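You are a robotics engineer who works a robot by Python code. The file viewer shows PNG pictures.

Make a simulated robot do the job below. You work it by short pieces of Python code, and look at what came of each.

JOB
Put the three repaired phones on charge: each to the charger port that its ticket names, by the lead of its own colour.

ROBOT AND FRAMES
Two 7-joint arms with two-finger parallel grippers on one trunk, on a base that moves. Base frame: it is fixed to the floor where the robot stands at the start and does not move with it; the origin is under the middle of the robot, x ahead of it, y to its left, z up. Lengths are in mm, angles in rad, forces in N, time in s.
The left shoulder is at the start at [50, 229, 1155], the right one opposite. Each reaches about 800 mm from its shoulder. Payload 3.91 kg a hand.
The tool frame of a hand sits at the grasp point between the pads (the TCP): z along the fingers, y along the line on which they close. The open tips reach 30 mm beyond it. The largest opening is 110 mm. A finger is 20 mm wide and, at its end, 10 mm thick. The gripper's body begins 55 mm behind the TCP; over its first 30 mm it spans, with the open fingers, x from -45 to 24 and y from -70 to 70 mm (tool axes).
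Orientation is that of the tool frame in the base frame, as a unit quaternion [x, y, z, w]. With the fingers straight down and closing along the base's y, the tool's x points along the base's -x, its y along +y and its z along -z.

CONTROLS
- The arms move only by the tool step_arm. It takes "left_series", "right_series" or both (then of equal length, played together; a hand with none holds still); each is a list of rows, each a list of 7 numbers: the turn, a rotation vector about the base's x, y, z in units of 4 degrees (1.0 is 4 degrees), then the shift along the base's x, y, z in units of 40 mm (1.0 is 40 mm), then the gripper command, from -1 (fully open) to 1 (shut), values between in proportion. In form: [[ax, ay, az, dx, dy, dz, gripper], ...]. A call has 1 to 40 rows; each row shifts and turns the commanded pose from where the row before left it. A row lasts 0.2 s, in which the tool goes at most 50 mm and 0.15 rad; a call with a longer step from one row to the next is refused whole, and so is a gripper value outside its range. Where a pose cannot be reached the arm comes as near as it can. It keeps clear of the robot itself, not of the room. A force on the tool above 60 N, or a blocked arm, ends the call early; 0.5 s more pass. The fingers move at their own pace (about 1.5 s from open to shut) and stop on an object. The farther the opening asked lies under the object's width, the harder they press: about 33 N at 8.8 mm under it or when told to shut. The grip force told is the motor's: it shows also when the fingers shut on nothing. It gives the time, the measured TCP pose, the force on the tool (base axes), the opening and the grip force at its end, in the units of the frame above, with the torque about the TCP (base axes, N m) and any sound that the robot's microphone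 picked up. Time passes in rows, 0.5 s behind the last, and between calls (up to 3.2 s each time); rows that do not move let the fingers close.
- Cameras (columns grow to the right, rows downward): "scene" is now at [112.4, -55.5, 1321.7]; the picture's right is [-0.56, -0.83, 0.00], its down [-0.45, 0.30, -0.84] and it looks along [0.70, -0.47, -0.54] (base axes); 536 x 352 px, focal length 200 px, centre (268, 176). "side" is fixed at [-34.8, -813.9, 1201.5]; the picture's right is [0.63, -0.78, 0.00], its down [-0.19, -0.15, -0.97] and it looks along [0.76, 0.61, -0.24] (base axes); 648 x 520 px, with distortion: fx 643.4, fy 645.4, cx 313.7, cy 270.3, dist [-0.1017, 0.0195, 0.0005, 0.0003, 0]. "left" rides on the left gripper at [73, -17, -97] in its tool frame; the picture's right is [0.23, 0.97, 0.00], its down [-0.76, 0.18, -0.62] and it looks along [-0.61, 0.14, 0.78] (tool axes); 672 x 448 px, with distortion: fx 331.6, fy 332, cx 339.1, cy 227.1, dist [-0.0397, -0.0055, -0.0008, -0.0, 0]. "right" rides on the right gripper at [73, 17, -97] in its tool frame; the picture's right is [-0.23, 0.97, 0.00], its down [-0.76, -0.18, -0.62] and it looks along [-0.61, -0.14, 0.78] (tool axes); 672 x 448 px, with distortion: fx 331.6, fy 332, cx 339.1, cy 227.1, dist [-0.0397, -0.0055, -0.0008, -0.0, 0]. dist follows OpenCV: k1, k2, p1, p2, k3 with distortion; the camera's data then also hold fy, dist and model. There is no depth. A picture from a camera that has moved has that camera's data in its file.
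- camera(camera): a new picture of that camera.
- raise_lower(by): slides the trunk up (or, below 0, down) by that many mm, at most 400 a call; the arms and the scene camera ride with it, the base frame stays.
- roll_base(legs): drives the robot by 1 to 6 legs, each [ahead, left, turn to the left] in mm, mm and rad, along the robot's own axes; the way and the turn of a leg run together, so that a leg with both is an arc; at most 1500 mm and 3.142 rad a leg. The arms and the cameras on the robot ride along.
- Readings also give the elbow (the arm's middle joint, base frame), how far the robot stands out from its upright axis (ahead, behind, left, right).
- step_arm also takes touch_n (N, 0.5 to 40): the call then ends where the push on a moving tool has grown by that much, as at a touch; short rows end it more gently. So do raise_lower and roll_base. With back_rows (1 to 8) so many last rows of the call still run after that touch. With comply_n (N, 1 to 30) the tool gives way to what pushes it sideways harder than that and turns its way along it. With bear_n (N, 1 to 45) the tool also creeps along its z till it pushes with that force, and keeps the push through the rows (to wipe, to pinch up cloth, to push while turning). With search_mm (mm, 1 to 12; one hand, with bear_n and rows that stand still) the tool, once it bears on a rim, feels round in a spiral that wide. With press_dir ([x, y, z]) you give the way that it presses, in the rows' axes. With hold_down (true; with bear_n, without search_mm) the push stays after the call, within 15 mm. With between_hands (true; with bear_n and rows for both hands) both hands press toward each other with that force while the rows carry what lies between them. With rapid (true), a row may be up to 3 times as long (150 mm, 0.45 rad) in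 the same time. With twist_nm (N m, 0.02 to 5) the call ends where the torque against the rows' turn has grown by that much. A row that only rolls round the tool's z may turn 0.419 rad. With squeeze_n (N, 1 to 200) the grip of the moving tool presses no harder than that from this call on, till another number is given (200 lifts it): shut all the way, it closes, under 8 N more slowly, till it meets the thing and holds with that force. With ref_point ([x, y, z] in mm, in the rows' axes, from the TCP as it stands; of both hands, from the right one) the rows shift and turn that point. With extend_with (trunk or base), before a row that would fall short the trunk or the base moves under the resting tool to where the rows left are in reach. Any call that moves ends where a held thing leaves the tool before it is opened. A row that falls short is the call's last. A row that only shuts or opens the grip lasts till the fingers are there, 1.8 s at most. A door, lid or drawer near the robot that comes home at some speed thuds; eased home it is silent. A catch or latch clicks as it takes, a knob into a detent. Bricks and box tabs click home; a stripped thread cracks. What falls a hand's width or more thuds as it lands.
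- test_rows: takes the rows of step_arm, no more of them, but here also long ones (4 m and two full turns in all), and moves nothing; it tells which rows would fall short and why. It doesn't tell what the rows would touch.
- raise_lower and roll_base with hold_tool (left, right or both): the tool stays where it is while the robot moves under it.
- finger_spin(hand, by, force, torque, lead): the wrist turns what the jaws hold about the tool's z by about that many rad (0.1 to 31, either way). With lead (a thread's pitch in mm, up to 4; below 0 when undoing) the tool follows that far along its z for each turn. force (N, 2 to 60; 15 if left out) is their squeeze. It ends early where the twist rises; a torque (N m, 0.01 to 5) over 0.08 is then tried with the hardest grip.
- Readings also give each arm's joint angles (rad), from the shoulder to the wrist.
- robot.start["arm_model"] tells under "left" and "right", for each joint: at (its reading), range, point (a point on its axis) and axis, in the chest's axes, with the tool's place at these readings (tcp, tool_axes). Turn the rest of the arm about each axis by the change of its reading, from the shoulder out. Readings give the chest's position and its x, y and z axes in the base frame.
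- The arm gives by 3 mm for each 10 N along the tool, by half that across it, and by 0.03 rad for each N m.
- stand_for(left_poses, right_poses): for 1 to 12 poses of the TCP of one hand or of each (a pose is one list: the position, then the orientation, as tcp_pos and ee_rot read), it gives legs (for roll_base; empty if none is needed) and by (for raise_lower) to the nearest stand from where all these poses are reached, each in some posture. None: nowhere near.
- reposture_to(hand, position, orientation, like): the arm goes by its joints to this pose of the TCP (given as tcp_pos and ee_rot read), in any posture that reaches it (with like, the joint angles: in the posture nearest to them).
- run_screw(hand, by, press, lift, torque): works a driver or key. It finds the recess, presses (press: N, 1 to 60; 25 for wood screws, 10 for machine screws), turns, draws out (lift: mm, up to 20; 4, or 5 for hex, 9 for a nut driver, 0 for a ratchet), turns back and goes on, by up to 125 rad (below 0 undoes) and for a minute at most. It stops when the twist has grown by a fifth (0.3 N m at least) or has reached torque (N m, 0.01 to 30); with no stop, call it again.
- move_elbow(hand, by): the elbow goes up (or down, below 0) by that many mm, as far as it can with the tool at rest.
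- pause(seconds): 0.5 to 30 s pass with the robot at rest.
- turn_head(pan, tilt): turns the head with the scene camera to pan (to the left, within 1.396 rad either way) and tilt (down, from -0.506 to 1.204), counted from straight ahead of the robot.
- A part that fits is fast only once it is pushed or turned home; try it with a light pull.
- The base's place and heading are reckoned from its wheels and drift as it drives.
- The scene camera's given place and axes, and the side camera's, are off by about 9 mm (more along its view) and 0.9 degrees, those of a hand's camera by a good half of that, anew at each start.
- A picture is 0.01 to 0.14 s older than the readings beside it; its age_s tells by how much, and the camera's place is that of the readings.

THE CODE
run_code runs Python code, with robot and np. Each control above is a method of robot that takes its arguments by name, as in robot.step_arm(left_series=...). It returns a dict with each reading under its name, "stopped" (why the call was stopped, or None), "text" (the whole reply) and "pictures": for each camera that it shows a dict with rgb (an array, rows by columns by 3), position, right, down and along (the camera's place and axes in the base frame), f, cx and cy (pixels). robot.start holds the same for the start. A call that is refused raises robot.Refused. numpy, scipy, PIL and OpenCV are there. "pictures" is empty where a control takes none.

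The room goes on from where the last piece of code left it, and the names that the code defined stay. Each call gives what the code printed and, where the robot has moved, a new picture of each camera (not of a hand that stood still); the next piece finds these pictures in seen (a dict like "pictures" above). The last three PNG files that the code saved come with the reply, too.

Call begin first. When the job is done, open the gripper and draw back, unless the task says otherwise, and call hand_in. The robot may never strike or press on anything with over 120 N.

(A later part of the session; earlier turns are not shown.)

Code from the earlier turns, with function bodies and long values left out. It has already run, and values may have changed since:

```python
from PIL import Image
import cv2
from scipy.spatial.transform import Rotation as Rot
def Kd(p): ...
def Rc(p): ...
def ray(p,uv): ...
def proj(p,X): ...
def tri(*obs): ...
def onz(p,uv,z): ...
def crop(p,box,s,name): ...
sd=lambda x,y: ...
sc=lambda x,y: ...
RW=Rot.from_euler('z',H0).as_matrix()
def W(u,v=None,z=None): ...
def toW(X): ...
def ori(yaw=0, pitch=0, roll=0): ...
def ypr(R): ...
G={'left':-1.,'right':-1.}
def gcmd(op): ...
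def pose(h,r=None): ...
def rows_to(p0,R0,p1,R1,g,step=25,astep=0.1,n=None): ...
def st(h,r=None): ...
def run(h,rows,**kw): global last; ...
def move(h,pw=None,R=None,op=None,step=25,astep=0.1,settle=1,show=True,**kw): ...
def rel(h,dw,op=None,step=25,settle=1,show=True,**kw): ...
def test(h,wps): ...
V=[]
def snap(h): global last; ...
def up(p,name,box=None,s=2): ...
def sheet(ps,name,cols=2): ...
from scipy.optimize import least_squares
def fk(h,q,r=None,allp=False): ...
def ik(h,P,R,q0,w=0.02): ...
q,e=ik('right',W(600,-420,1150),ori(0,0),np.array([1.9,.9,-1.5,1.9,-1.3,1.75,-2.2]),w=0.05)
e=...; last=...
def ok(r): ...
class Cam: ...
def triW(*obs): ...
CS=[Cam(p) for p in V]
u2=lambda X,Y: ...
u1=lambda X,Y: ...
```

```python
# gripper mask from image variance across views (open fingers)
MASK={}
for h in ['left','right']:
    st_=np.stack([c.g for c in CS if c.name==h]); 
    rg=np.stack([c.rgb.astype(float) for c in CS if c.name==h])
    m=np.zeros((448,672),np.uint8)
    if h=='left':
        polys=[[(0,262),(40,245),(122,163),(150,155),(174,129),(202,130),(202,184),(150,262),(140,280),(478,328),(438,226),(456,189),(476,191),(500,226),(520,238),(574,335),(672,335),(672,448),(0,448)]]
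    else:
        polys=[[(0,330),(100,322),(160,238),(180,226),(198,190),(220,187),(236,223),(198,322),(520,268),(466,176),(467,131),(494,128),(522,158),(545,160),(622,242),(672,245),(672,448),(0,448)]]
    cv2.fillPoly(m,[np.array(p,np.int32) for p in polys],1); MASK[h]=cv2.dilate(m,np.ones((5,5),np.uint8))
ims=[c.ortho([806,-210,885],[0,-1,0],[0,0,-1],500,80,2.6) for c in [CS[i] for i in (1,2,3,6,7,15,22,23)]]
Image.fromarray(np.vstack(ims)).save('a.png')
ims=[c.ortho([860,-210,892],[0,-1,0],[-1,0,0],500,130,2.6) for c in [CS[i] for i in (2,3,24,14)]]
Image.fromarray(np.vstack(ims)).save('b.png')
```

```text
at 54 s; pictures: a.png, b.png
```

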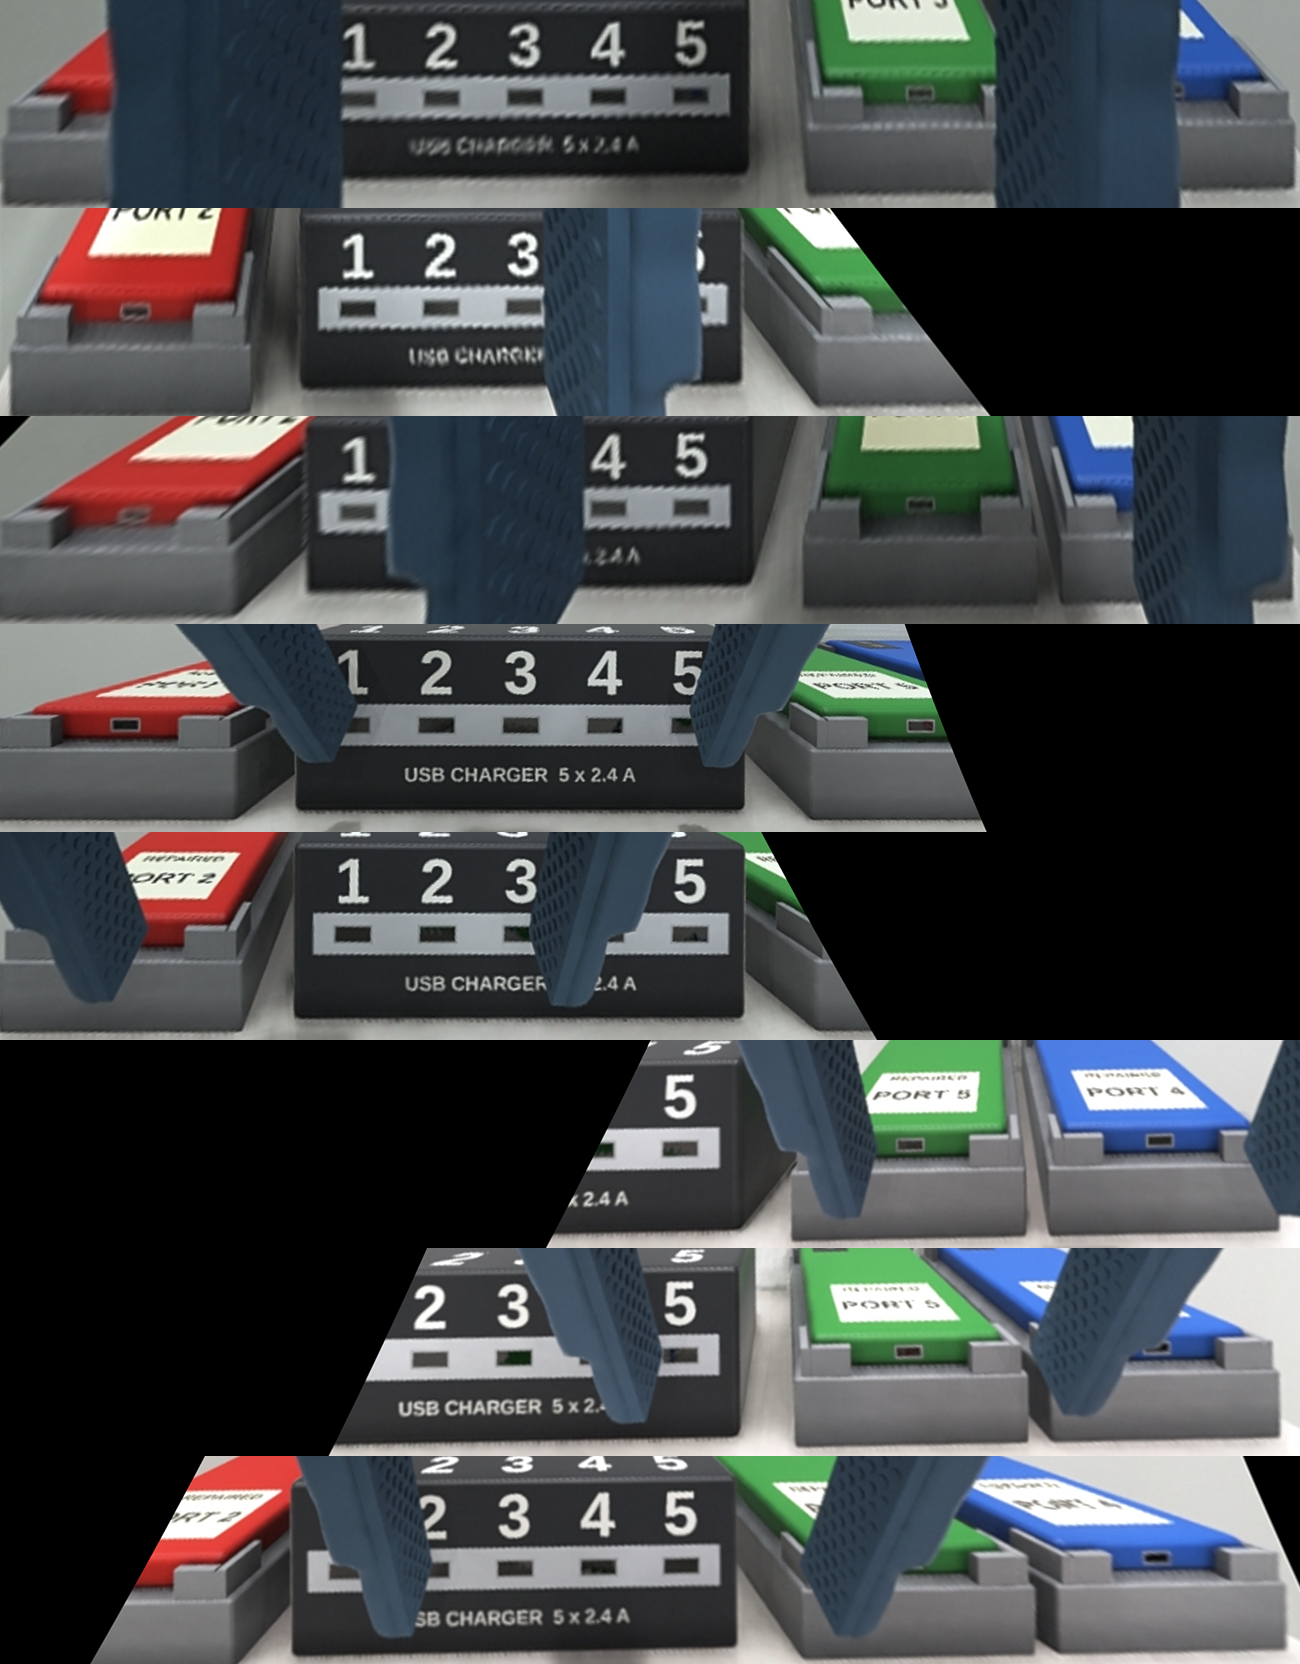

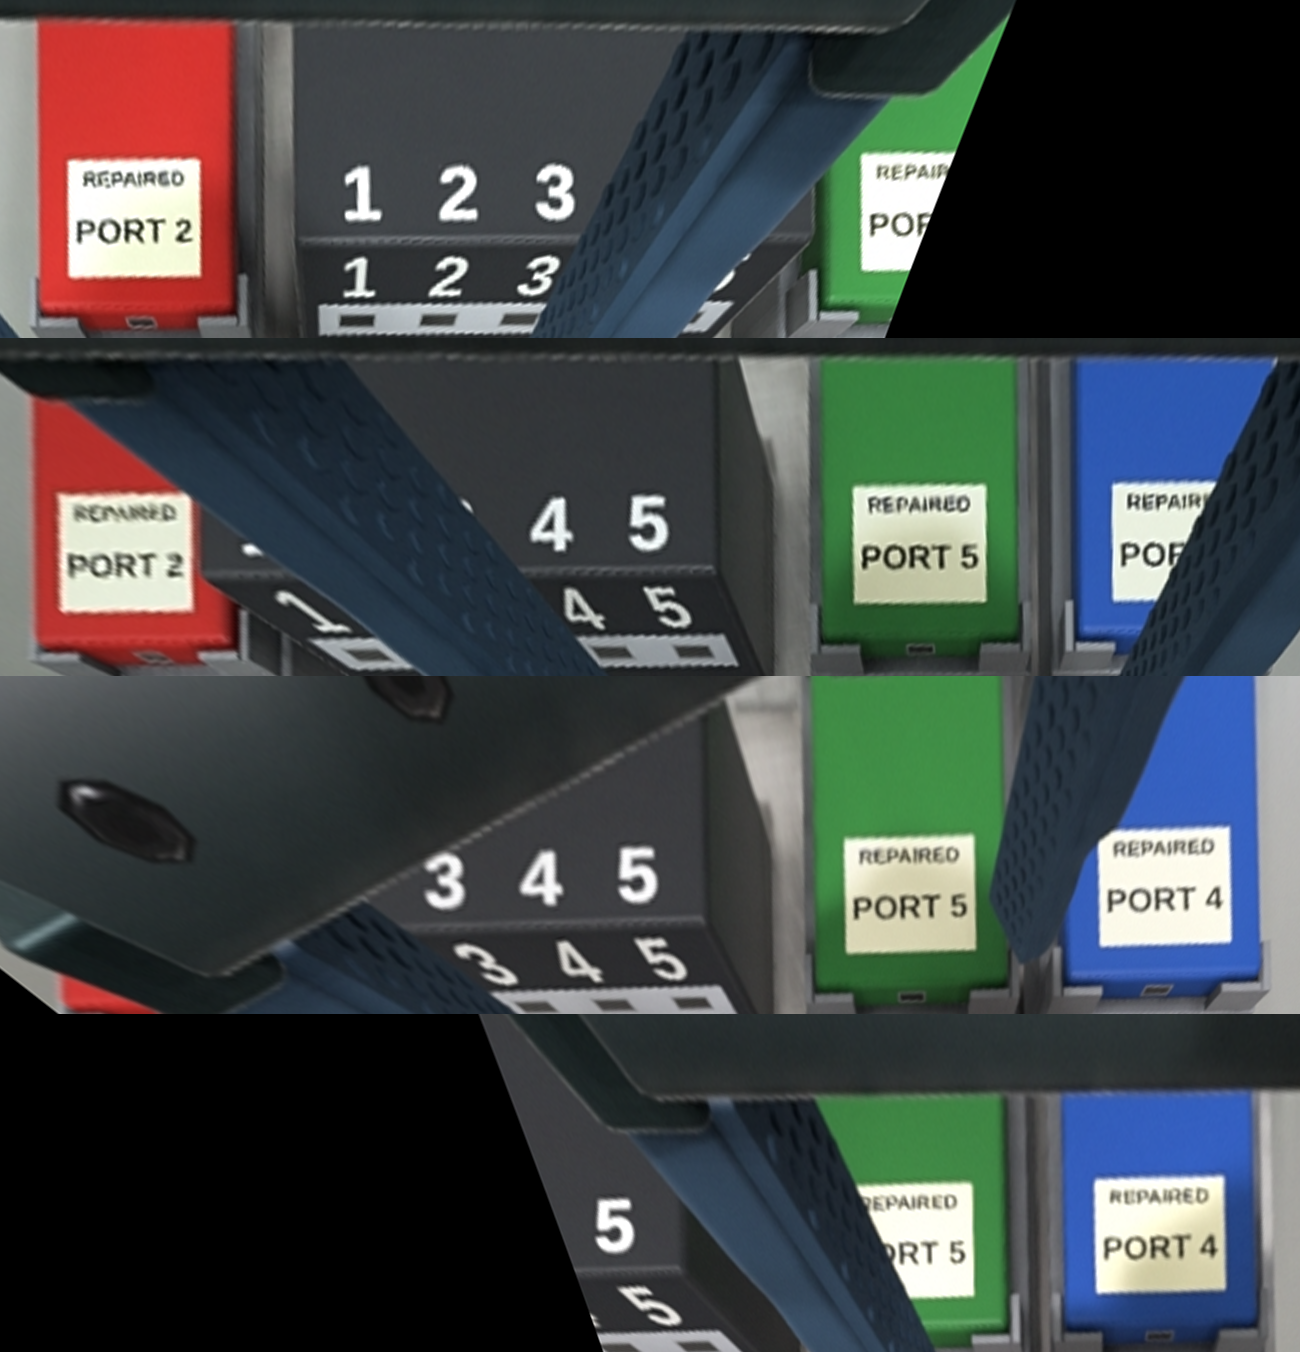

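```python
RES=4
FR=(np.array([0,-1.,0]),np.array([0,0,-1.])); TP=(np.array([0,-1.,0]),np.array([-1.,0,0]))
def grid(w,h,ss=4):
    n,m=int(round(w*RES))*ss,int(round(h*RES))*ss
    return np.meshgrid((np.arange(n)-(n-1)/2)/RES/ss,(np.arange(m)-(m-1)/2)/RES/ss)
def fin(a,ss=4,b=.45):
    a=cv2.resize(a.astype(np.float32),(a.shape[1]//ss,a.shape[0]//ss),interpolation=cv2.INTER_AREA); return cv2.GaussianBlur(a,(0,0),b*RES)
def mn(c):
    if not hasattr(c,'m'): c.m=c.rgb.min(2).astype(np.float32)
    return c.m
F={}
def addf(n,X,ax,w,h,T=None,ref=None):
    X=np.array(X,float)
    if T is None: T=CS[ref].ortho(X,*ax,w,h,RES,mn(CS[ref]))
    F[n]=dict(X=X,ax=ax,w=w,h=h,T=T,ref=ref)
x,y=grid(24,11); Tport=fin(1.-((abs(x)<6.8)&(abs(y)<3)))
x,y=grid(15,8); Tph=fin(.2+1.*((abs(x)<5.4)&(abs(y)<2.7))-1.1*((abs(x)<4.6)&(abs(y)<1.9)),b=.35)
for i in range(5):
    v=-96.3-32.2*i
    addf(f'p{i+1}',[806,v,886],FR,24,11,Tport)
    addf(f'd{i+1}',[806,v+.5,906],FR,20,21,ref=[7,6,6,6,7][i])
    addf(f't{i+1}',[821.7,v-.3,921],TP,22,22,ref=10)
addf('x1',[806,-126,866.6],FR,28,12,ref=6);addf('x2',[806,-160,866.6],FR,28,12,ref=6);addf('x3',[806,-192,866.6],FR,28,12,ref=6)
addf('red',[804,-11.5,886.5],FR,15,8,Tph);addf('green',[808,-314.5,886],FR,15,8,Tph);addf('blue',[806,-406.4,885.6],FR,15,8,Tph)
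x,y=grid(9,9)
for n,(uc,vc) in dict(r=(841.5,-11.5),g=(845,-313.5),b=(843,-406.5)).items():
    for sx in(-1,1):
        for sy in (-1,1):
            addf(f'k{n}{sx}{sy}',[uc-sy*22.3,vc-sx*25.2,892],TP,9,9,fin((x*sx<0)&(y*sy<0)))
def match(c,f,m=6,thr=.75,mask=None):
    X=f['X'];ax=f['ax'];n=np.cross(ax[1],ax[0]);d=c.C-X
    if abs(n@d)/np.linalg.norm(d)<.27 or ((X-c.C)@c.R[:,2])<30: return None
    if ax is FR and d[0]>0: return None
    o=c.ortho(X,*ax,f['w']+2*m,f['h']+2*m,RES,mn(c))
    if o.std()<1: return None
    s=cv2.matchTemplate(o,f['T'],cv2.TM_CCOEFF_NORMED); j,i=np.unravel_index(s.argmax(),s.shape)
    if s[j,i]<thr or i in(0,s.shape[1]-1) or j in(0,s.shape[0]-1): return None
    dx=i+.5*(s[j,i-1]-s[j,i+1])/(s[j,i-1]-2*s[j,i]+s[j,i+1])-(s.shape[1]-1)/2
    dy=j+.5*(s[j-1,i]-s[j+1,i])/(s[j-1,i]-2*s[j,i]+s[j+1,i])-(s.shape[0]-1)/2
    Y=X+(ax[0]*dx+ax[1]*dy)/RES
    mk=getattr(c,'mask',MASK.get(c.name,np.zeros(c.g.shape,np.uint8))) if mask is None else mask
    if c.ortho(Y,*ax,f['w'],f['h'],1,(1-mk).astype(np.uint8),cv2.INTER_NEAREST).min()<1: return None
    return c.proj(Y),s[j,i],Y-X
HE={'left':np.zeros(6),'right':np.zeros(6)}
def campose(c,he,e):
    # e: noise about the tcp (world), he: mount error in camera axes
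    R=c.R0@Rot.from_rotvec(he[:3]).as_matrix(); C=c.C0+c.R0@he[3:]
    t=toW(c.p['tcp']); E=Rot.from_rotvec(e[:3]).as_matrix()
    return E@R,E@(C-t)+t+e[3:]
from scipy.sparse import lil_matrix
def BA(obs,CSs,sp=.7,sr=.0025,spx=.3):
    names=[n for n in F if sum(o[1]==n for o in obs)>=2]; obs=[o for o in obs if o[1] in names]; ni={n:i for i,n in enumerate(names)}
    nc=len(CSs); x0=np.r_[HE['left'],HE['right'],np.concatenate([getattr(c,'e',np.zeros(6)) for c in CSs]),np.concatenate([F[n]['X'] for n in names])]
    by=[[o for o in obs if o[0] is c] for c in CSs]
    idx=[np.array([ni[o[1]] for o in b],int) for b in by]; uv=[np.array([o[2] for o in b]).reshape(-1,2) for b in by]
    def f(x):
        P=x[12+6*nc:].reshape(-1,3);res=[]
        for k,c in enumerate(CSs):
            if len(idx[k])==0: continue
            R,C=campose(c,x[:6] if c.name=='left' else x[6:12],x[12+6*k:18+6*k])
            d=(c.proj(P[idx[k]],R,C)-uv[k]).ravel()/spx; res.append(np.sign(d)*np.sqrt(4*np.log1p(d*d/4)))
        res.append((x[12:12+6*nc].reshape(-1,6)/np.r_[[sr]*3,[sp]*3]).ravel()); res.append(x[:12]/np.tile(np.r_[[.01]*3,[4]*3],2))
        return np.concatenate(res)
    s=least_squares(f,x0,x_scale='jac',max_nfev=40); x=s.x
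    HE['left'],HE['right']=x[:6].copy(),x[6:12].copy()
    for k,c in enumerate(CSs): c.e=x[12+6*k:18+6*k].copy(); c.R,c.C=campose(c,HE[c.name],c.e)
    for n in names: F[n]['X']=x[12+6*nc:].reshape(-1,3)[ni[n]].copy()
    e=np.array([np.linalg.norm(o[0].proj(F[o[1]]['X'])-o[2]) for o in obs]); sd_=np.sqrt(np.diag(np.linalg.pinv(s.jac.T@s.jac)))
    print(len(obs),'med',np.median(e),'90%',np.percentile(e,90),'HE',{h:np.r_[np.degrees(v[:3]),v[3:]] for h,v in HE.items()},'sd',sd_[3:6],sd_[9:12])
    return obs,e
import time
for it,(m,spx) in enumerate([(7,1.),(3,.4),(2,.3)]):
    t=time.time()
    obs=[]
    for c in CS:
        for n,f in F.items():
            a=match(c,f,m,.85 if n[0]=='k' else .72)
            if a: obs.append((c,n,a[0]))
    obs,e=BA(obs,CS,spx=spx); print(time.time()-t)
    for n,f in F.items():
        if f['ref'] is not None: f['T']=CS[f['ref']].ortho(f['X'],*f['ax'],f['w'],f['h'],RES,mn(CS[f['ref']]))
for n,f in F.items(): print(n,f['X'],sum(o[1]==n for o in obs))
for c in CS: print(c.name,np.degrees(c.e[:3]),c.e[3:],sum(o[0] is c for o in obs))
```

```text
299 med 0.1384841637304826 90% 0.29998285633592736 HE {'left': array([ 0.  ,  0.44, -0.4 ,  2.77, -1.79,  2.31]), 'right': array([-0.3 ,  0.29,  0.37, -0.38, -0.24, -1.24])} sd [0.79 1.02 0.82] [0.85 1.1  0.79]
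31.250895738601685
352 med 0.06848947187254939 90% 0.18376914048403137 HE {'left': array([ 0.04,  0.38, -0.38,  2.86, -1.57,  2.4 ]), 'right': array([-0.25,  0.31,  0.43, -0.64, -0.03, -1.25])} sd [0.64 0.76 0.67] [0.65 0.8  0.65]
14.631641626358032
351 med 0.05698014202244034 90% 0.16669597174117093 HE {'left': array([ 0.06,  0.37, -0.37,  2.9 , -1.42,  2.39]), 'right': array([-0.25,  0.31,  0.42, -0.65,  0.02, -1.24])} sd [0.61 0.73 0.66] [0.63 0.76 0.64]
11.755745649337769
p1 [803.75 -92.95 884.73] 10
d1 [803.97 -93.01 904.61] 10
t1 [817.54 -94.94 918.87] 10
p2 [ 804.3  -124.88  884.75] 14
d2 [ 804.48 -124.66  904.48] 13
t2 [ 817.91 -126.73  918.93] 10
p3 [ 804.9  -156.78  884.79] 9
d3 [ 804.98 -156.47  904.56] 8
t3 [ 818.11 -158.66  918.85] 5
p4 [ 805.29 -188.7   884.82] 10
d4 [ 805.51 -188.28  904.66] 9
t4 [ 818.66 -190.35  918.8 ] 8
p5 [ 805.78 -220.59  884.85] 19
d5 [ 806.   -219.92  904.74] 16
t5 [ 818.76 -222.24  918.89] 9
x1 [ 804.5  -122.9   865.59] 11
x2 [ 805.01 -156.57  865.7 ] 9
x3 [ 805.58 -188.19  865.66] 14
red [802.39  -8.21 884.74] 2
green [ 807.23 -309.28  885.  ] 12
blue [ 808.83 -407.06  885.05] 9
kr-1-1 [858.44  17.69 891.88] 3
kr-11 [814.27  17.33 891.53] 3
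kr1-1 [859.22 -32.38 891.83] 10
kr11 [814.99 -32.95 891.59] 10
kg-1-1 [ 863.33 -283.33  892.11] 17
kg-11 [ 819.16 -283.99  891.77] 12
kg1-1 [ 864.06 -333.63  892.19] 15
kg11 [ 819.93 -334.21  891.76] 15
kb-1-1 [ 865.18 -381.04  892.13] 12
kb-11 [ 820.64 -381.68  891.79] 15
kb1-1 [ 865.71 -431.46  892.32] 10
kb11 [ 821.2  -432.06  892.08] 12
left [ 0.07 -0.05  0.05] [0.2  0.64 0.26] 23
left [ 0.02 -0.03 -0.04] [-0.09  0.35  0.39] 18
left [-0.    0.04  0.  ] [-0.7   0.09  0.34] 13
left [ 0.06  0.01 -0.05] [ 0.13  0.23 -0.68] 13
left [0.02 0.03 0.05] [-0.16  0.28 -0.09] 3
left [ 0.04 -0.05  0.04] [-0.04 -0.34  0.44] 23
left [-0.01 -0.02  0.02] [-0.07 -0.04  0.6 ] 11
left [-0.09 -0.01  0.03] [ 0.46 -0.96 -0.04] 10
left [ 0.01 -0.02  0.01] [ 0.07 -0.63 -0.31] 12
left [-0.07 -0.01 -0.05] [-0.02  0.3  -0.29] 12
left [0.   0.03 0.01] [ 0.13 -0.32 -0.54] 21
left [-0.09 -0.   -0.08] [-0.41 -0.18 -0.  ] 16
left [-0.06 -0.    0.03] [-0.05  0.2   0.17] 6
right [ 0.   -0.02  0.07] [0.06 0.22 0.03] 6
right [-0.1  -0.05 -0.01] [ 1.05 -0.55 -0.15] 11
right [ 0.01  0.03 -0.03] [-0.24 -0.05 -0.25] 11
right [-0.02  0.07 -0.06] [-0.48 -0.74 -0.51] 11
right [ 0.02 -0.03 -0.08] [0.23 0.01 0.1 ] 12
right [0.02 0.05 0.01] [-0.64 -0.03 -0.15] 12
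right [-0.03  0.01  0.  ] [ 0.58 -0.44 -0.33] 12
right [ 0.12 -0.06  0.  ] [0.2  0.12 0.27] 15
right [ 0.04  0.12 -0.03] [ 0.08 -0.06 -1.08] 15
right [ 0.03  0.07 -0.02] [-0.37  0.35 -0.02] 10
right [-0.04 -0.04  0.04] [0.37 0.96 0.87] 17
right [ 0.05 -0.   -0.03] [ 0.14  0.63 -0.46] 16
right [-0.03 -0.08  0.03] [-0.42 -0.8   0.75] 12
right [-0.01 -0.09  0.08] [-0.04  0.77  0.67] 10
at 54 s; pictures: none, as the robot has not moved
```

```python
print('corner',triW((CS[2],u2(383,394)),(CS[4],u2(98,125)),(CS[7],u1(35,221)),(CS[9],u1(87,567)),(CS[1],(1210/2,387/2))))
print('corner2',triW((CS[4],u2(137,481)),(CS[0],(456,53))))
print('corner3',triW((CS[13],u1(430,291)),(CS[20],(286,37)),(CS[26],(46,199))))
def topview(c,z,uc=690,vc=-230,w=500,h=270,res=3,step=50):
    im=c.ortho([uc,vc,z],*TP,w,h,res).copy()
    for v in range(int((vc-w/2)//step+1)*step,int(vc+w/2),step):
        x=int((vc+w/2-v)*res);cv2.line(im,(x,0),(x,im.shape[0]),(0,160,160),1);cv2.putText(im,str(v),(x+2,12),0,.45,(0,0,0),1)
    for u in range(int((uc-h/2)//step+1)*step,int(uc+h/2),step):
        y=int((uc+h/2-u)*res);cv2.line(im,(0,y),(im.shape[1],y),(0,160,160),1);cv2.putText(im,str(u),(2,y-2),0,.45,(0,0,0),1)
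    return im
Image.fromarray(topview(CS[0],853,uc=690,vc=-220,w=520,h=300)).save('a.png')
Image.fromarray(topview(CS[4],853,uc=690,vc=-220,w=520,h=300)).save('b.png')
```

```text
corner (array([718.47,  44.88, 851.16]), array([0.81, 0.8 , 0.32, 0.51, 0.54]))
corner2 (array([ 567.13, -107.28,  844.92]), array([0.14, 0.14]))
corner3 (array([ 574.44, -468.8 ,  852.25]), array([1.27, 1.06, 0.93]))
at 54 s; pictures: a.png, b.png
```

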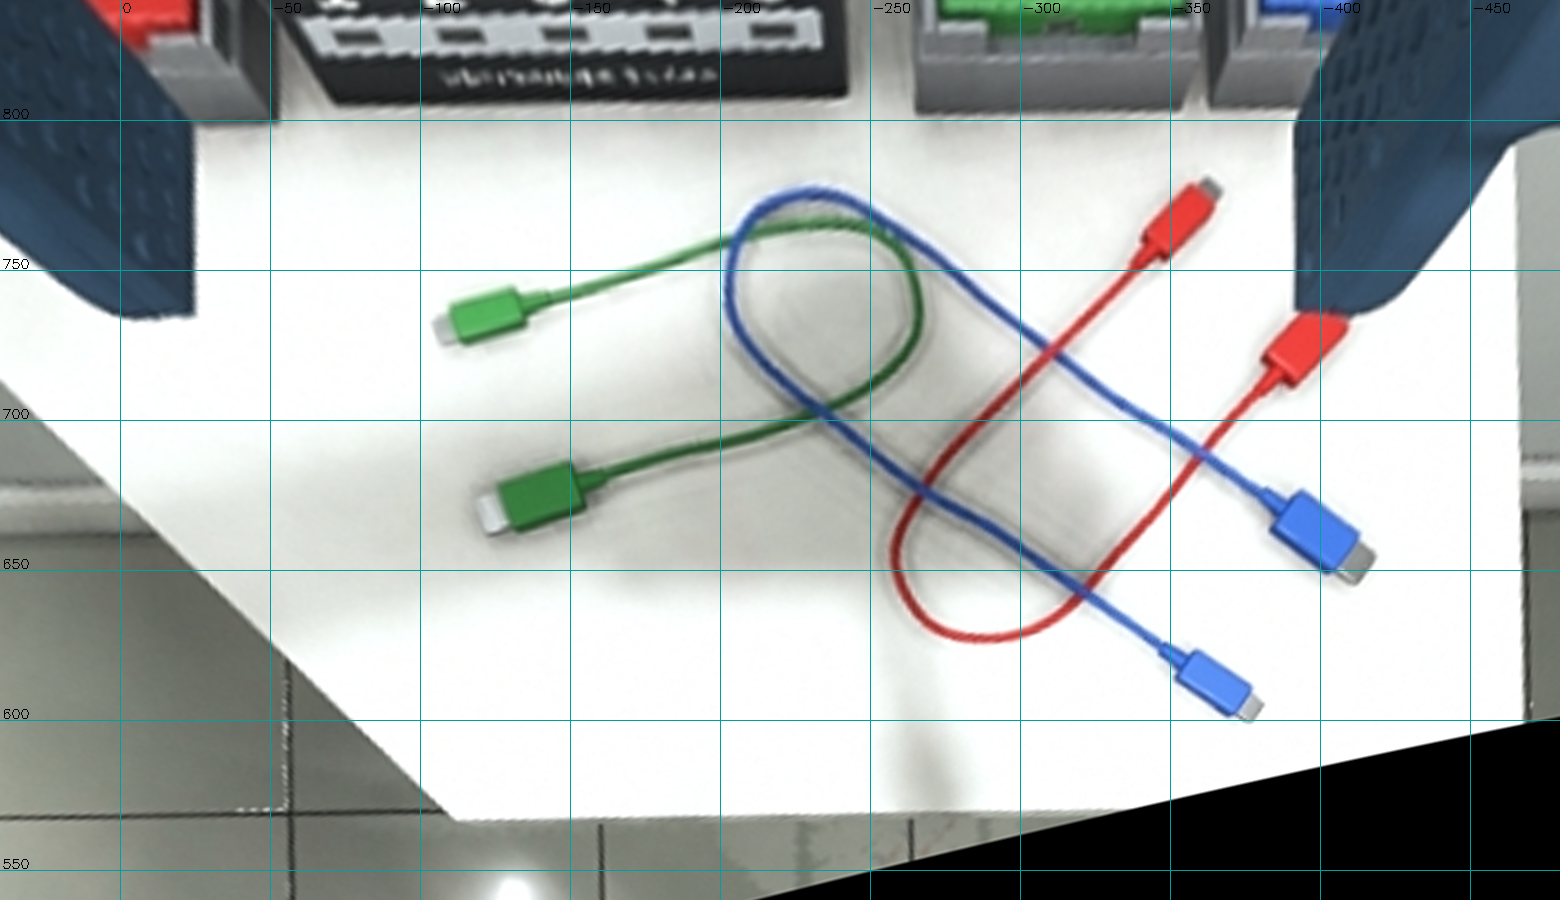

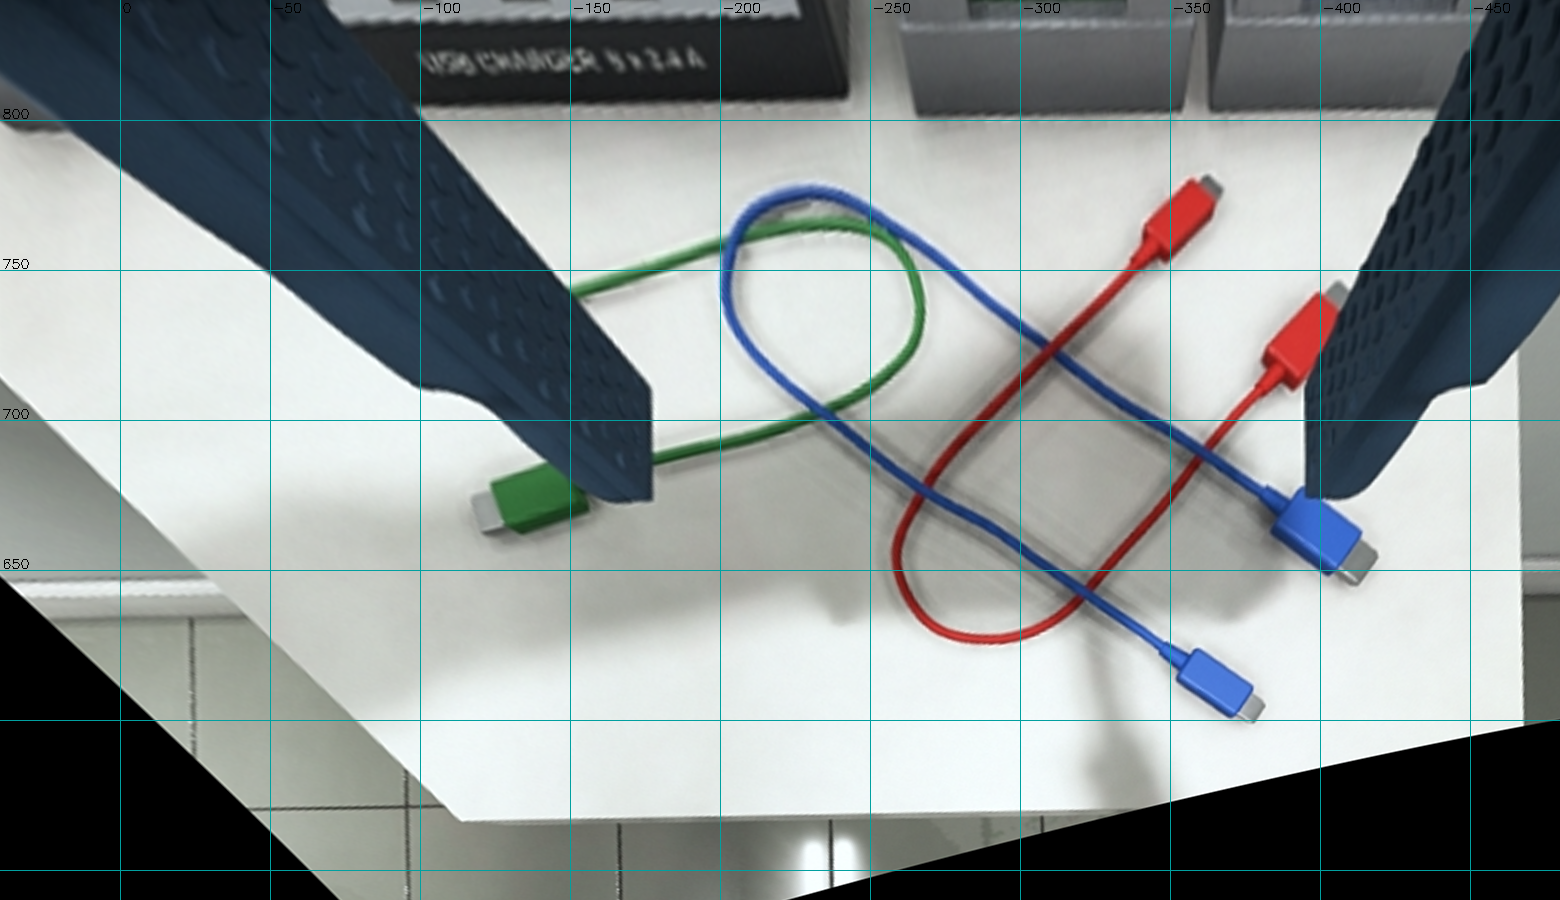

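```python
PL={'gA':[675,-141,105],'gC':[735,-122.5,105],'rA':[725,-395,-42],'rC':[767,-353,-42],'bA':[662,-398,-124],'bC':[612,-365,-124]}
def axes(yaw):
    a=np.radians(yaw); return np.array([np.cos(a),np.sin(a),0]),np.array([-np.sin(a),np.cos(a),0])
def plugview(c,X,yaw,z,res=6,w=60,h=36):
    f,l=axes(yaw); return c.ortho([X[0],X[1],z],f,-l,w,h,res)
sel={'gA':[1,10,11,24],'gC':[6,7,9,11],'rA':[14,15,22,25],'rC':[14,15,24,3],'bA':[4,21,26,13],'bC':[4,26,13,0]}
Image.fromarray(np.vstack([np.hstack([plugview(CS[i],PL[n],PL[n][2],858) for i in s]) for n,s in sel.items()])).save('a.png')
```

```text
at 54 s; pictures: a.png
```

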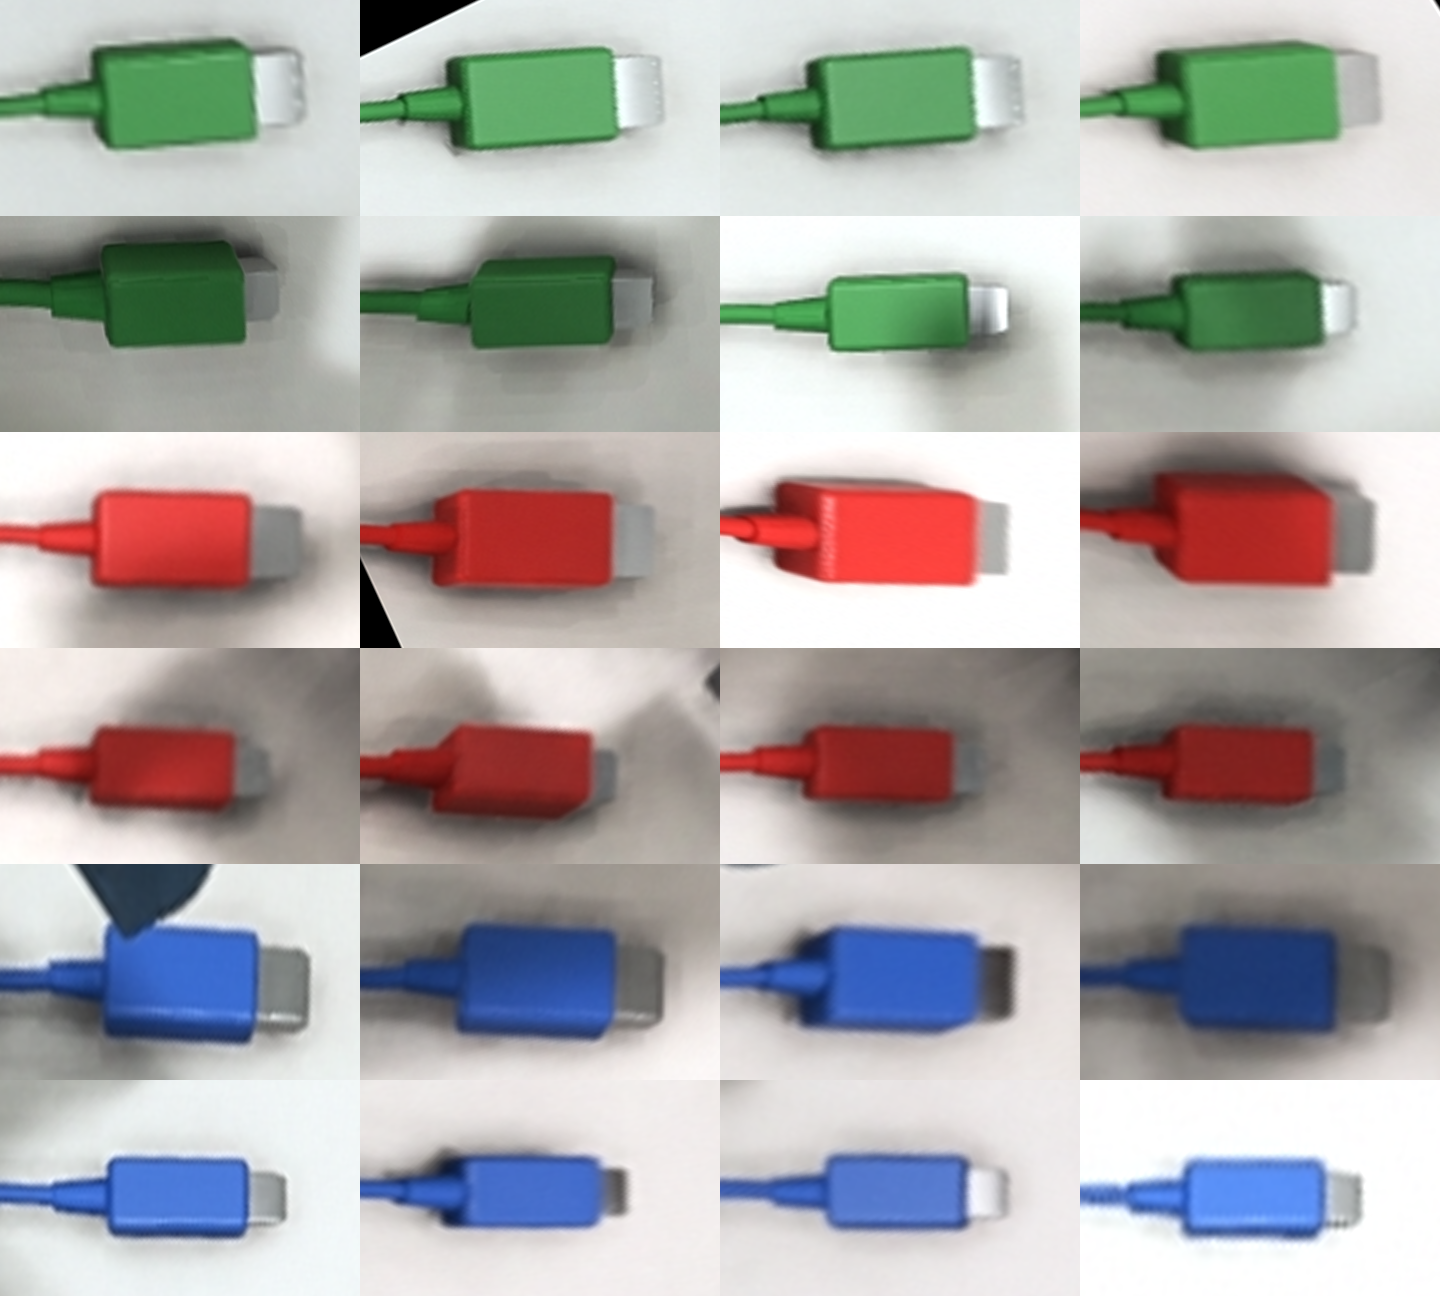

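```python
from scipy.ndimage import map_coordinates
from scipy.spatial import ConvexHull
import itertools
DIM={'A':np.array([25.5,16,8.]),'C':np.array([23,12,7.])}; TIP={'A':np.array([9,12,4.5]),'C':np.array([6.5,8.3,3.])}
SG=np.array(list(itertools.product([-1,1],repeat=3)),float); RR=1.0
def colr(c,k):
    a=c.rgb.astype(np.float32); i='rgb'.index(k); return a[...,i]-(a.sum(2)-a[...,i])/2
def Rp(y): return Rot.from_euler('ZYX',[y[0],-y[1],y[2]],degrees=True).as_matrix()
def edges(c,n,X,R,dim,rng_=3,mask=None):
    P=X+(SG*(dim/2-RR))@R.T; uv=c.proj(P)
    if uv.min()<5 or uv[:,0].max()>c.g.shape[1]-5 or uv[:,1].max()>c.g.shape[0]-5: return []
    I=colr(c,n[0]); hv=ConvexHull(uv).vertices; out=[]; cen=uv.mean(0); sc_=c.K[0,0]/np.linalg.norm(X-c.C)
    mk=getattr(c,'mask',MASK.get(c.name)) if mask is None else mask
    tp=c.proj(X+((SG*TIP[n[1]]/2)+[dim[0]/2+TIP[n[1]][0]/2,0,0])@R.T); th=cv2.convexHull(tp.astype(np.float32))
    front=((c.C-X)@R[:,0])>dim[0]/2
    for a,b in zip(hv,np.roll(hv,-1)):
        d=uv[b]-uv[a];L=np.linalg.norm(d)
        if L<3: continue
        nr=np.array([d[1],-d[0]])/L
        if nr@(uv[a]-cen)<0: nr=-nr
        for t in np.linspace(.12,.88,max(2,int(L/1.5))):
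            q=uv[a]+t*d+nr*RR*sc_; ss=np.arange(-rng_-1.5,rng_+1.51,.25); pts=q+ss[:,None]*nr
            if mk is not None and mk[np.clip(pts[:,1].astype(int),0,mk.shape[0]-1),np.clip(pts[:,0].astype(int),0,mk.shape[1]-1)].any(): continue
            if front and cv2.pointPolygonTest(th,tuple(map(float,q)),True)>-1.5: continue
            v=map_coordinates(I,[pts[:,1],pts[:,0]],order=1)
            if v[:4].mean()<25 or v[-4:].mean()>.35*v[:4].mean(): continue
            g=np.maximum(-(v[2:]-v[:-2]),0); g=np.maximum(g-.35*g.max(),0); s0=(g*ss[1:-1]).sum()/g.sum()
            out.append((a,b,t,nr,q+s0*nr))
    return out
def fitplug(n,cs,x0,free=(0,1,2,3),prior=None,fitdim=False,its=(4,2,1.5),v=True):
    x=np.r_[np.array(x0,float),DIM[n[1]]]; free=list(free)+([6,7,8] if fitdim else []); xs=x.copy()
    for rg in its:
        E=[(c,edges(c,n,x[:3],Rp(x[3:6]),x[6:],rg)) for c in cs]; E=[(c,e) for c,e in E if len(e)>4]
        E2=[(c,np.array([k[0] for k in e]),np.array([k[1] for k in e]),np.array([k[2] for k in e]),np.array([k[3] for k in e]),np.array([k[4] for k in e])) for c,e in E]
        def f(y):
            z=x.copy();z[free]=y;P=z[:3]+(SG*(z[6:]/2-RR))@Rp(z[3:6]).T;res=[]
            for c,a,b,t,nr,q in E2:
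                uv=c.proj(P);m=uv[a]+(uv[b]-uv[a])*t[:,None]
                res.append(((m-q)*nr).sum(1)+RR*c.K[0,0]/((z[:3]-c.C)@c.R[:,2]))
            if prior is not None: res.append((z[:6]-xs[:6])/np.array(prior))
            return np.concatenate(res)
        s=least_squares(f,x[free],loss='soft_l1',f_scale=.4);x[free]=s.x
    if v: print(n,x,'views',len(E),'pts',len(s.fun),'rms',np.sqrt(np.mean(s.fun**2)).round(2))
    return x
PP={}
for n,(u,v,y) in PL.items():
    x=fitplug(n,CS,[u,v,854.5,y,0,0],v=False)
    PP[n]=fitplug(n,CS,x[:6],free=range(6),fitdim=True,its=(2,1.5))
```

```text
gA [ 673.39 -141.35  856.5   109.27    0.45    0.65   25.03   15.55    4.61] views 11 pts 601 rms 0.33
gC [ 733.87 -122.99  854.29  105.97   -1.17   -3.31   23.13   11.33    6.72] views 17 pts 843 rms 0.55
rA [ 724.14 -393.69  855.82  -43.33   -0.47    0.71   25.49   15.18    7.51] views 16 pts 1014 rms 0.37
rC [ 764.27 -351.98  855.36  -44.02   -2.85   -1.57   23.27   11.3     6.86] views 18 pts 864 rms 0.4
bA [ 661.6  -397.55  856.29 -124.9    -3.82   -0.2    25.47   14.77    6.92] views 6 pts 266 rms 0.22
bC [ 611.76 -364.37  855.53 -124.08   -2.05   -1.72   23.86   11.96    4.01] views 5 pts 203 rms 0.18
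at 54 s; pictures: none, as the robot has not moved
```

```python
def gmask(h,op):
    # body + fingers as 3D boxes in the tool frame -> image mask
    return None
def look(h,m=3,v=True):
    p=snap(h); c=Cam(p); c.e=np.zeros(6); c.R,c.C=campose(c,HE[h],c.e); c.op=last[h+'_opening']
    # gripper mask
    t=toW(p['tcp']);R=RW.T@p['R']; mk=np.zeros((448,672),np.uint8)
    for s in(-1,1):
        for (z0,z1,th,xw) in[(-50,5,19,12.5),(0,30.5,11.5,10.8)]:
            P=np.array([[x,s*(c.op/2+y),z] for x in(-xw,xw) for y in(-.8,th) for z in(z0,z1)])
            cv2.fillConvexPoly(mk,cv2.convexHull(c.proj(t+P@R.T).round().astype(np.int32)),1)
    body={'left':[(0,262),(40,262),(478,326),(672,335),(672,448),(0,448)],'right':[(0,335),(85,335),(610,256),(672,250),(672,448),(0,448)]}[h]
    cv2.fillPoly(mk,[np.array(body,np.int32)],1); c.mask=mk
    for mm in (m,1.5):
        ob=[(n,a[0]) for n,f in F.items() for a in [match(c,f,mm,.85 if n[0]=='k' else .78)] if a]
        if len(ob)==0: break
        P=np.array([F[n]['X'] for n,_ in ob]);uv=np.array([o[1] for o in ob])
        def f(e):
            R_,C_=campose(c,HE[h],e); d=(c.proj(P,R_,C_)-uv).ravel()/.2
            return np.r_[np.sign(d)*np.sqrt(4*np.log1p(d*d/4)),e[:3]/.002,e[3:]/.6]
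        c.e=least_squares(f,c.e).x; c.R,c.C=campose(c,HE[h],c.e)
    c.ob=ob
    c.t=toW(p['tcp'])+c.e[3:]; c.Rt=Rot.from_rotvec(c.e[:3]).as_matrix()@R
    if v: print('look',h,[o[0] for o in ob],'err',np.median(np.linalg.norm(c.proj(P)-uv,axis=1)).round(2) if ob else None,'tcp',c.t,'ypr',ypr(RW@c.Rt),'d',c.e[3:])
    CS.append(c); return c
def drawplug(c,n,x,im,tf):
    X,R=x[:3],Rp(x[3:6])
    for P in (X+(SG*DIM[n[1]]/2)@R.T, X+((SG*TIP[n[1]]/2)+[DIM[n[1]][0]/2+TIP[n[1]][0]/2,0,0])@R.T):
        uv=tf(c.proj(P))
        for i,j in itertools.combinations(range(8),2):
            if np.abs(SG[i]-SG[j]).sum()==2: cv2.line(im,tuple((uv[i]*16).astype(int)),tuple((uv[j]*16).astype(int)),(255,255,0),1,cv2.LINE_AA,4)
def zoom(c,X,name=None,w=160,h=110,s=6,plugs=(),pts=(),flip=True):
    q=c.proj(np.array(X,float)); sg=-1 if flip else 1
    tf=lambda uv:(np.array(uv)-q)*s*sg+[w*s/2,h*s/2]
    M=np.array([[s*sg,0,w*s/2-q[0]*s*sg],[0,s*sg,h*s/2-q[1]*s*sg]])
    im=cv2.warpAffine(c.rgb,M,(w*s,h*s),flags=cv2.INTER_CUBIC)
    for n,x in plugs: drawplug(c,n,x,im,tf)
    for P in pts: cv2.drawMarker(im,tuple(tf(c.proj(np.array(P,float))).round().astype(int)),(255,0,255),0,12,1)
    if name: Image.fromarray(im).save(name)
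    return im
DIM={'A':np.array([25.6,16,8.]),'C':np.array([23.4,12,7.])}
ZT=851.3
def gpos(n,x,z):
    f,l=axes(x[3]); g=x[:3]+f*(DIM[n[1]][0]/2-15.5); g[2]=z; return g
x=PP['rC']
r=move('right',gpos('rC',x,985),ori(x[3]),op=30)
r=move('right',gpos('rC',x,ZT+30+30),ori(x[3]),settle=3)
c=look('right'); x=fitplug('rC',[c],[x[0],x[1],854.8,x[3],0,0],free=(0,1,3)); zoom(c,x[:3],'a.png',plugs=[('rC',x)],pts=[c.t+c.Rt@[0,s*15,30]+c.Rt@[k*10,0,0] for s in(-1,1) for k in (-1,1)])
```

```text
right W [ 760.38 -350.4   986.8 ] ypr [-43.65  -0.16   0.05] F [ 0.48 -0.3   0.8 ] T [ 0.01 -0.03  0.04] op 30.4 gf 0.1 q [ 1.68  0.5  -1.7   1.2  -1.45  1.53 -1.68] stop None
   ["right joints allow a turn about the tool's z of: [4.712, -1.222]"]
right W [ 764.19 -348.69  910.8 ] ypr [-44.32   0.15   0.21] F [-0.34 -0.29 -0.4 ] T [ 0.04 -0.    0.02] op 30.4 gf 0.0 q [ 1.6   0.48 -1.8   1.18 -1.46  1.38 -1.68] stop None
   ["right joints allow a turn about the tool's z of: [4.712, -1.222]"]
look right ['green', 'kg-1-1', 'kg-11'] err 0.22 tcp [ 763.38 -348.36  911.36] ypr [-44.26   0.2    0.29] d [-0.82  0.34  0.56]
rC [ 764.27 -352.15  854.8   -43.74    0.      0.     23.4    12.      7.  ] views 1 pts 70 rms 0.46
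at 57 s; pictures: scene, right, side, a.png
```

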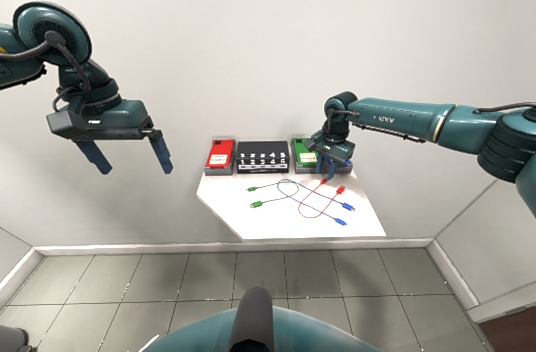

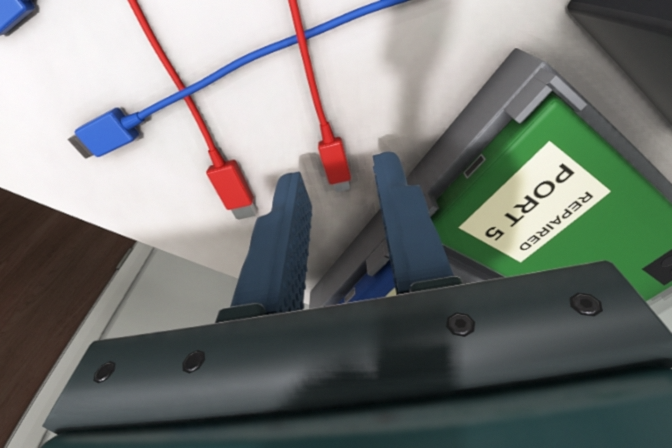

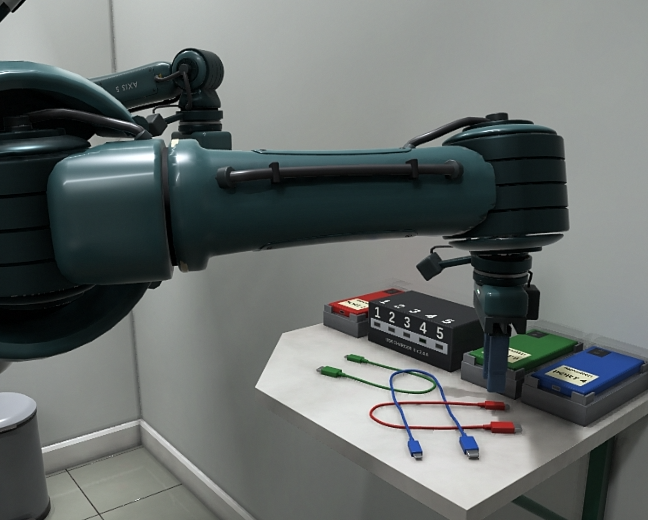

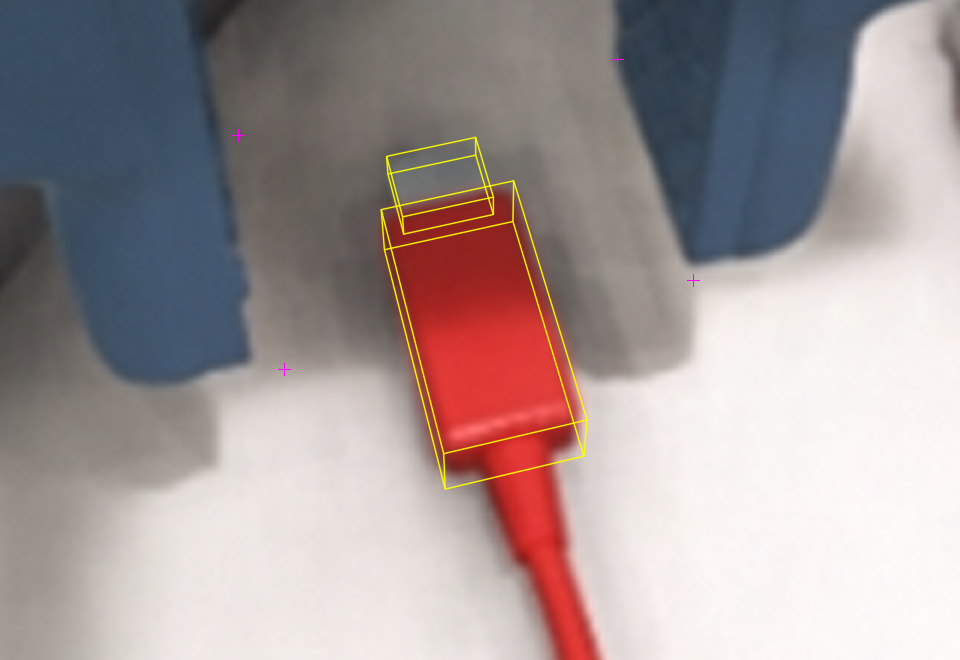

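```python
def fine(h,dw,dR=None,op=None,step=10,settle=2,show=True,astep=.05,**kw):
    g=G[h] if op is None else gcmd(op)
    R1=np.eye(3) if dR is None else RW@dR@RW.T
    rows=rows_to(np.zeros(3),np.eye(3),W(dw),R1,g,step,astep)+[[0]*6+[g]]*settle
    r=run(h,rows,**kw)
    if show: st(h)
    return r
def oriW(*a): return RW.T@ori(*a)
r=fine('right',gpos('rC',x,ZT+30+6)-c.t,oriW(x[3])@c.Rt.T,op=26)
c=look('right')
r=fine('right',[0,0,-9],step=0.7,settle=0,touch_n=2.5)
c=look('right'); x=fitplug('rC',[c],x[:6],free=(0,1,3)); zoom(c,x[:3],'a.png',plugs=[('rC',x)])
```

```text
right W [ 762.15 -350.5   886.8 ] ypr [-43.76  -0.2   -0.11] F [-0.81  0.84 -0.1 ] T [-0.02  0.01  0.01] op 26.3 gf 0.1 q [ 1.55  0.47 -1.81  1.16 -1.48  1.34 -1.69] stop None
   ["right joints allow a turn about the tool's z of: [4.712, -1.222]"]
look right ['green', 'kg-1-1', 'kg-11', 'kg11'] err 0.24 tcp [ 760.95 -350.33  887.83] ypr [-43.68  -0.12   0.05] d [-1.2   0.18  1.03]
right W [ 760.81 -349.58  879.4 ] ypr [-43.76  -0.2   -0.11] F [-0.28 -0.99  0.8 ] T [-0.01 -0.03  0.04] op 26.2 gf 0.0 q [ 1.54  0.47 -1.81  1.16 -1.49  1.33 -1.69] stop stopped in row 13 (right hand): the force on the tool changed by as much as was asked; the commanded pose now lies on the row's line, as far along as the tool got
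   ["right joints allow a turn about the tool's z of: [4.712, -1.222]", "stopped in row 13 (right hand): the force on the tool changed by as much as was asked; the commanded pose now lies on the row's line, as far along as the tool got"]
look right ['green', 'kg-11'] err 0.14 tcp [ 760.65 -348.62  879.78] ypr [-43.68  -0.18  -0.12] d [-0.16  0.96  0.38]
rC [ 764.45 -351.96  854.8   -43.8     0.      0.     23.4    12.      7.  ] views 1 pts 78 rms 0.39
at 61 s; pictures: scene, right, side, a.png
```

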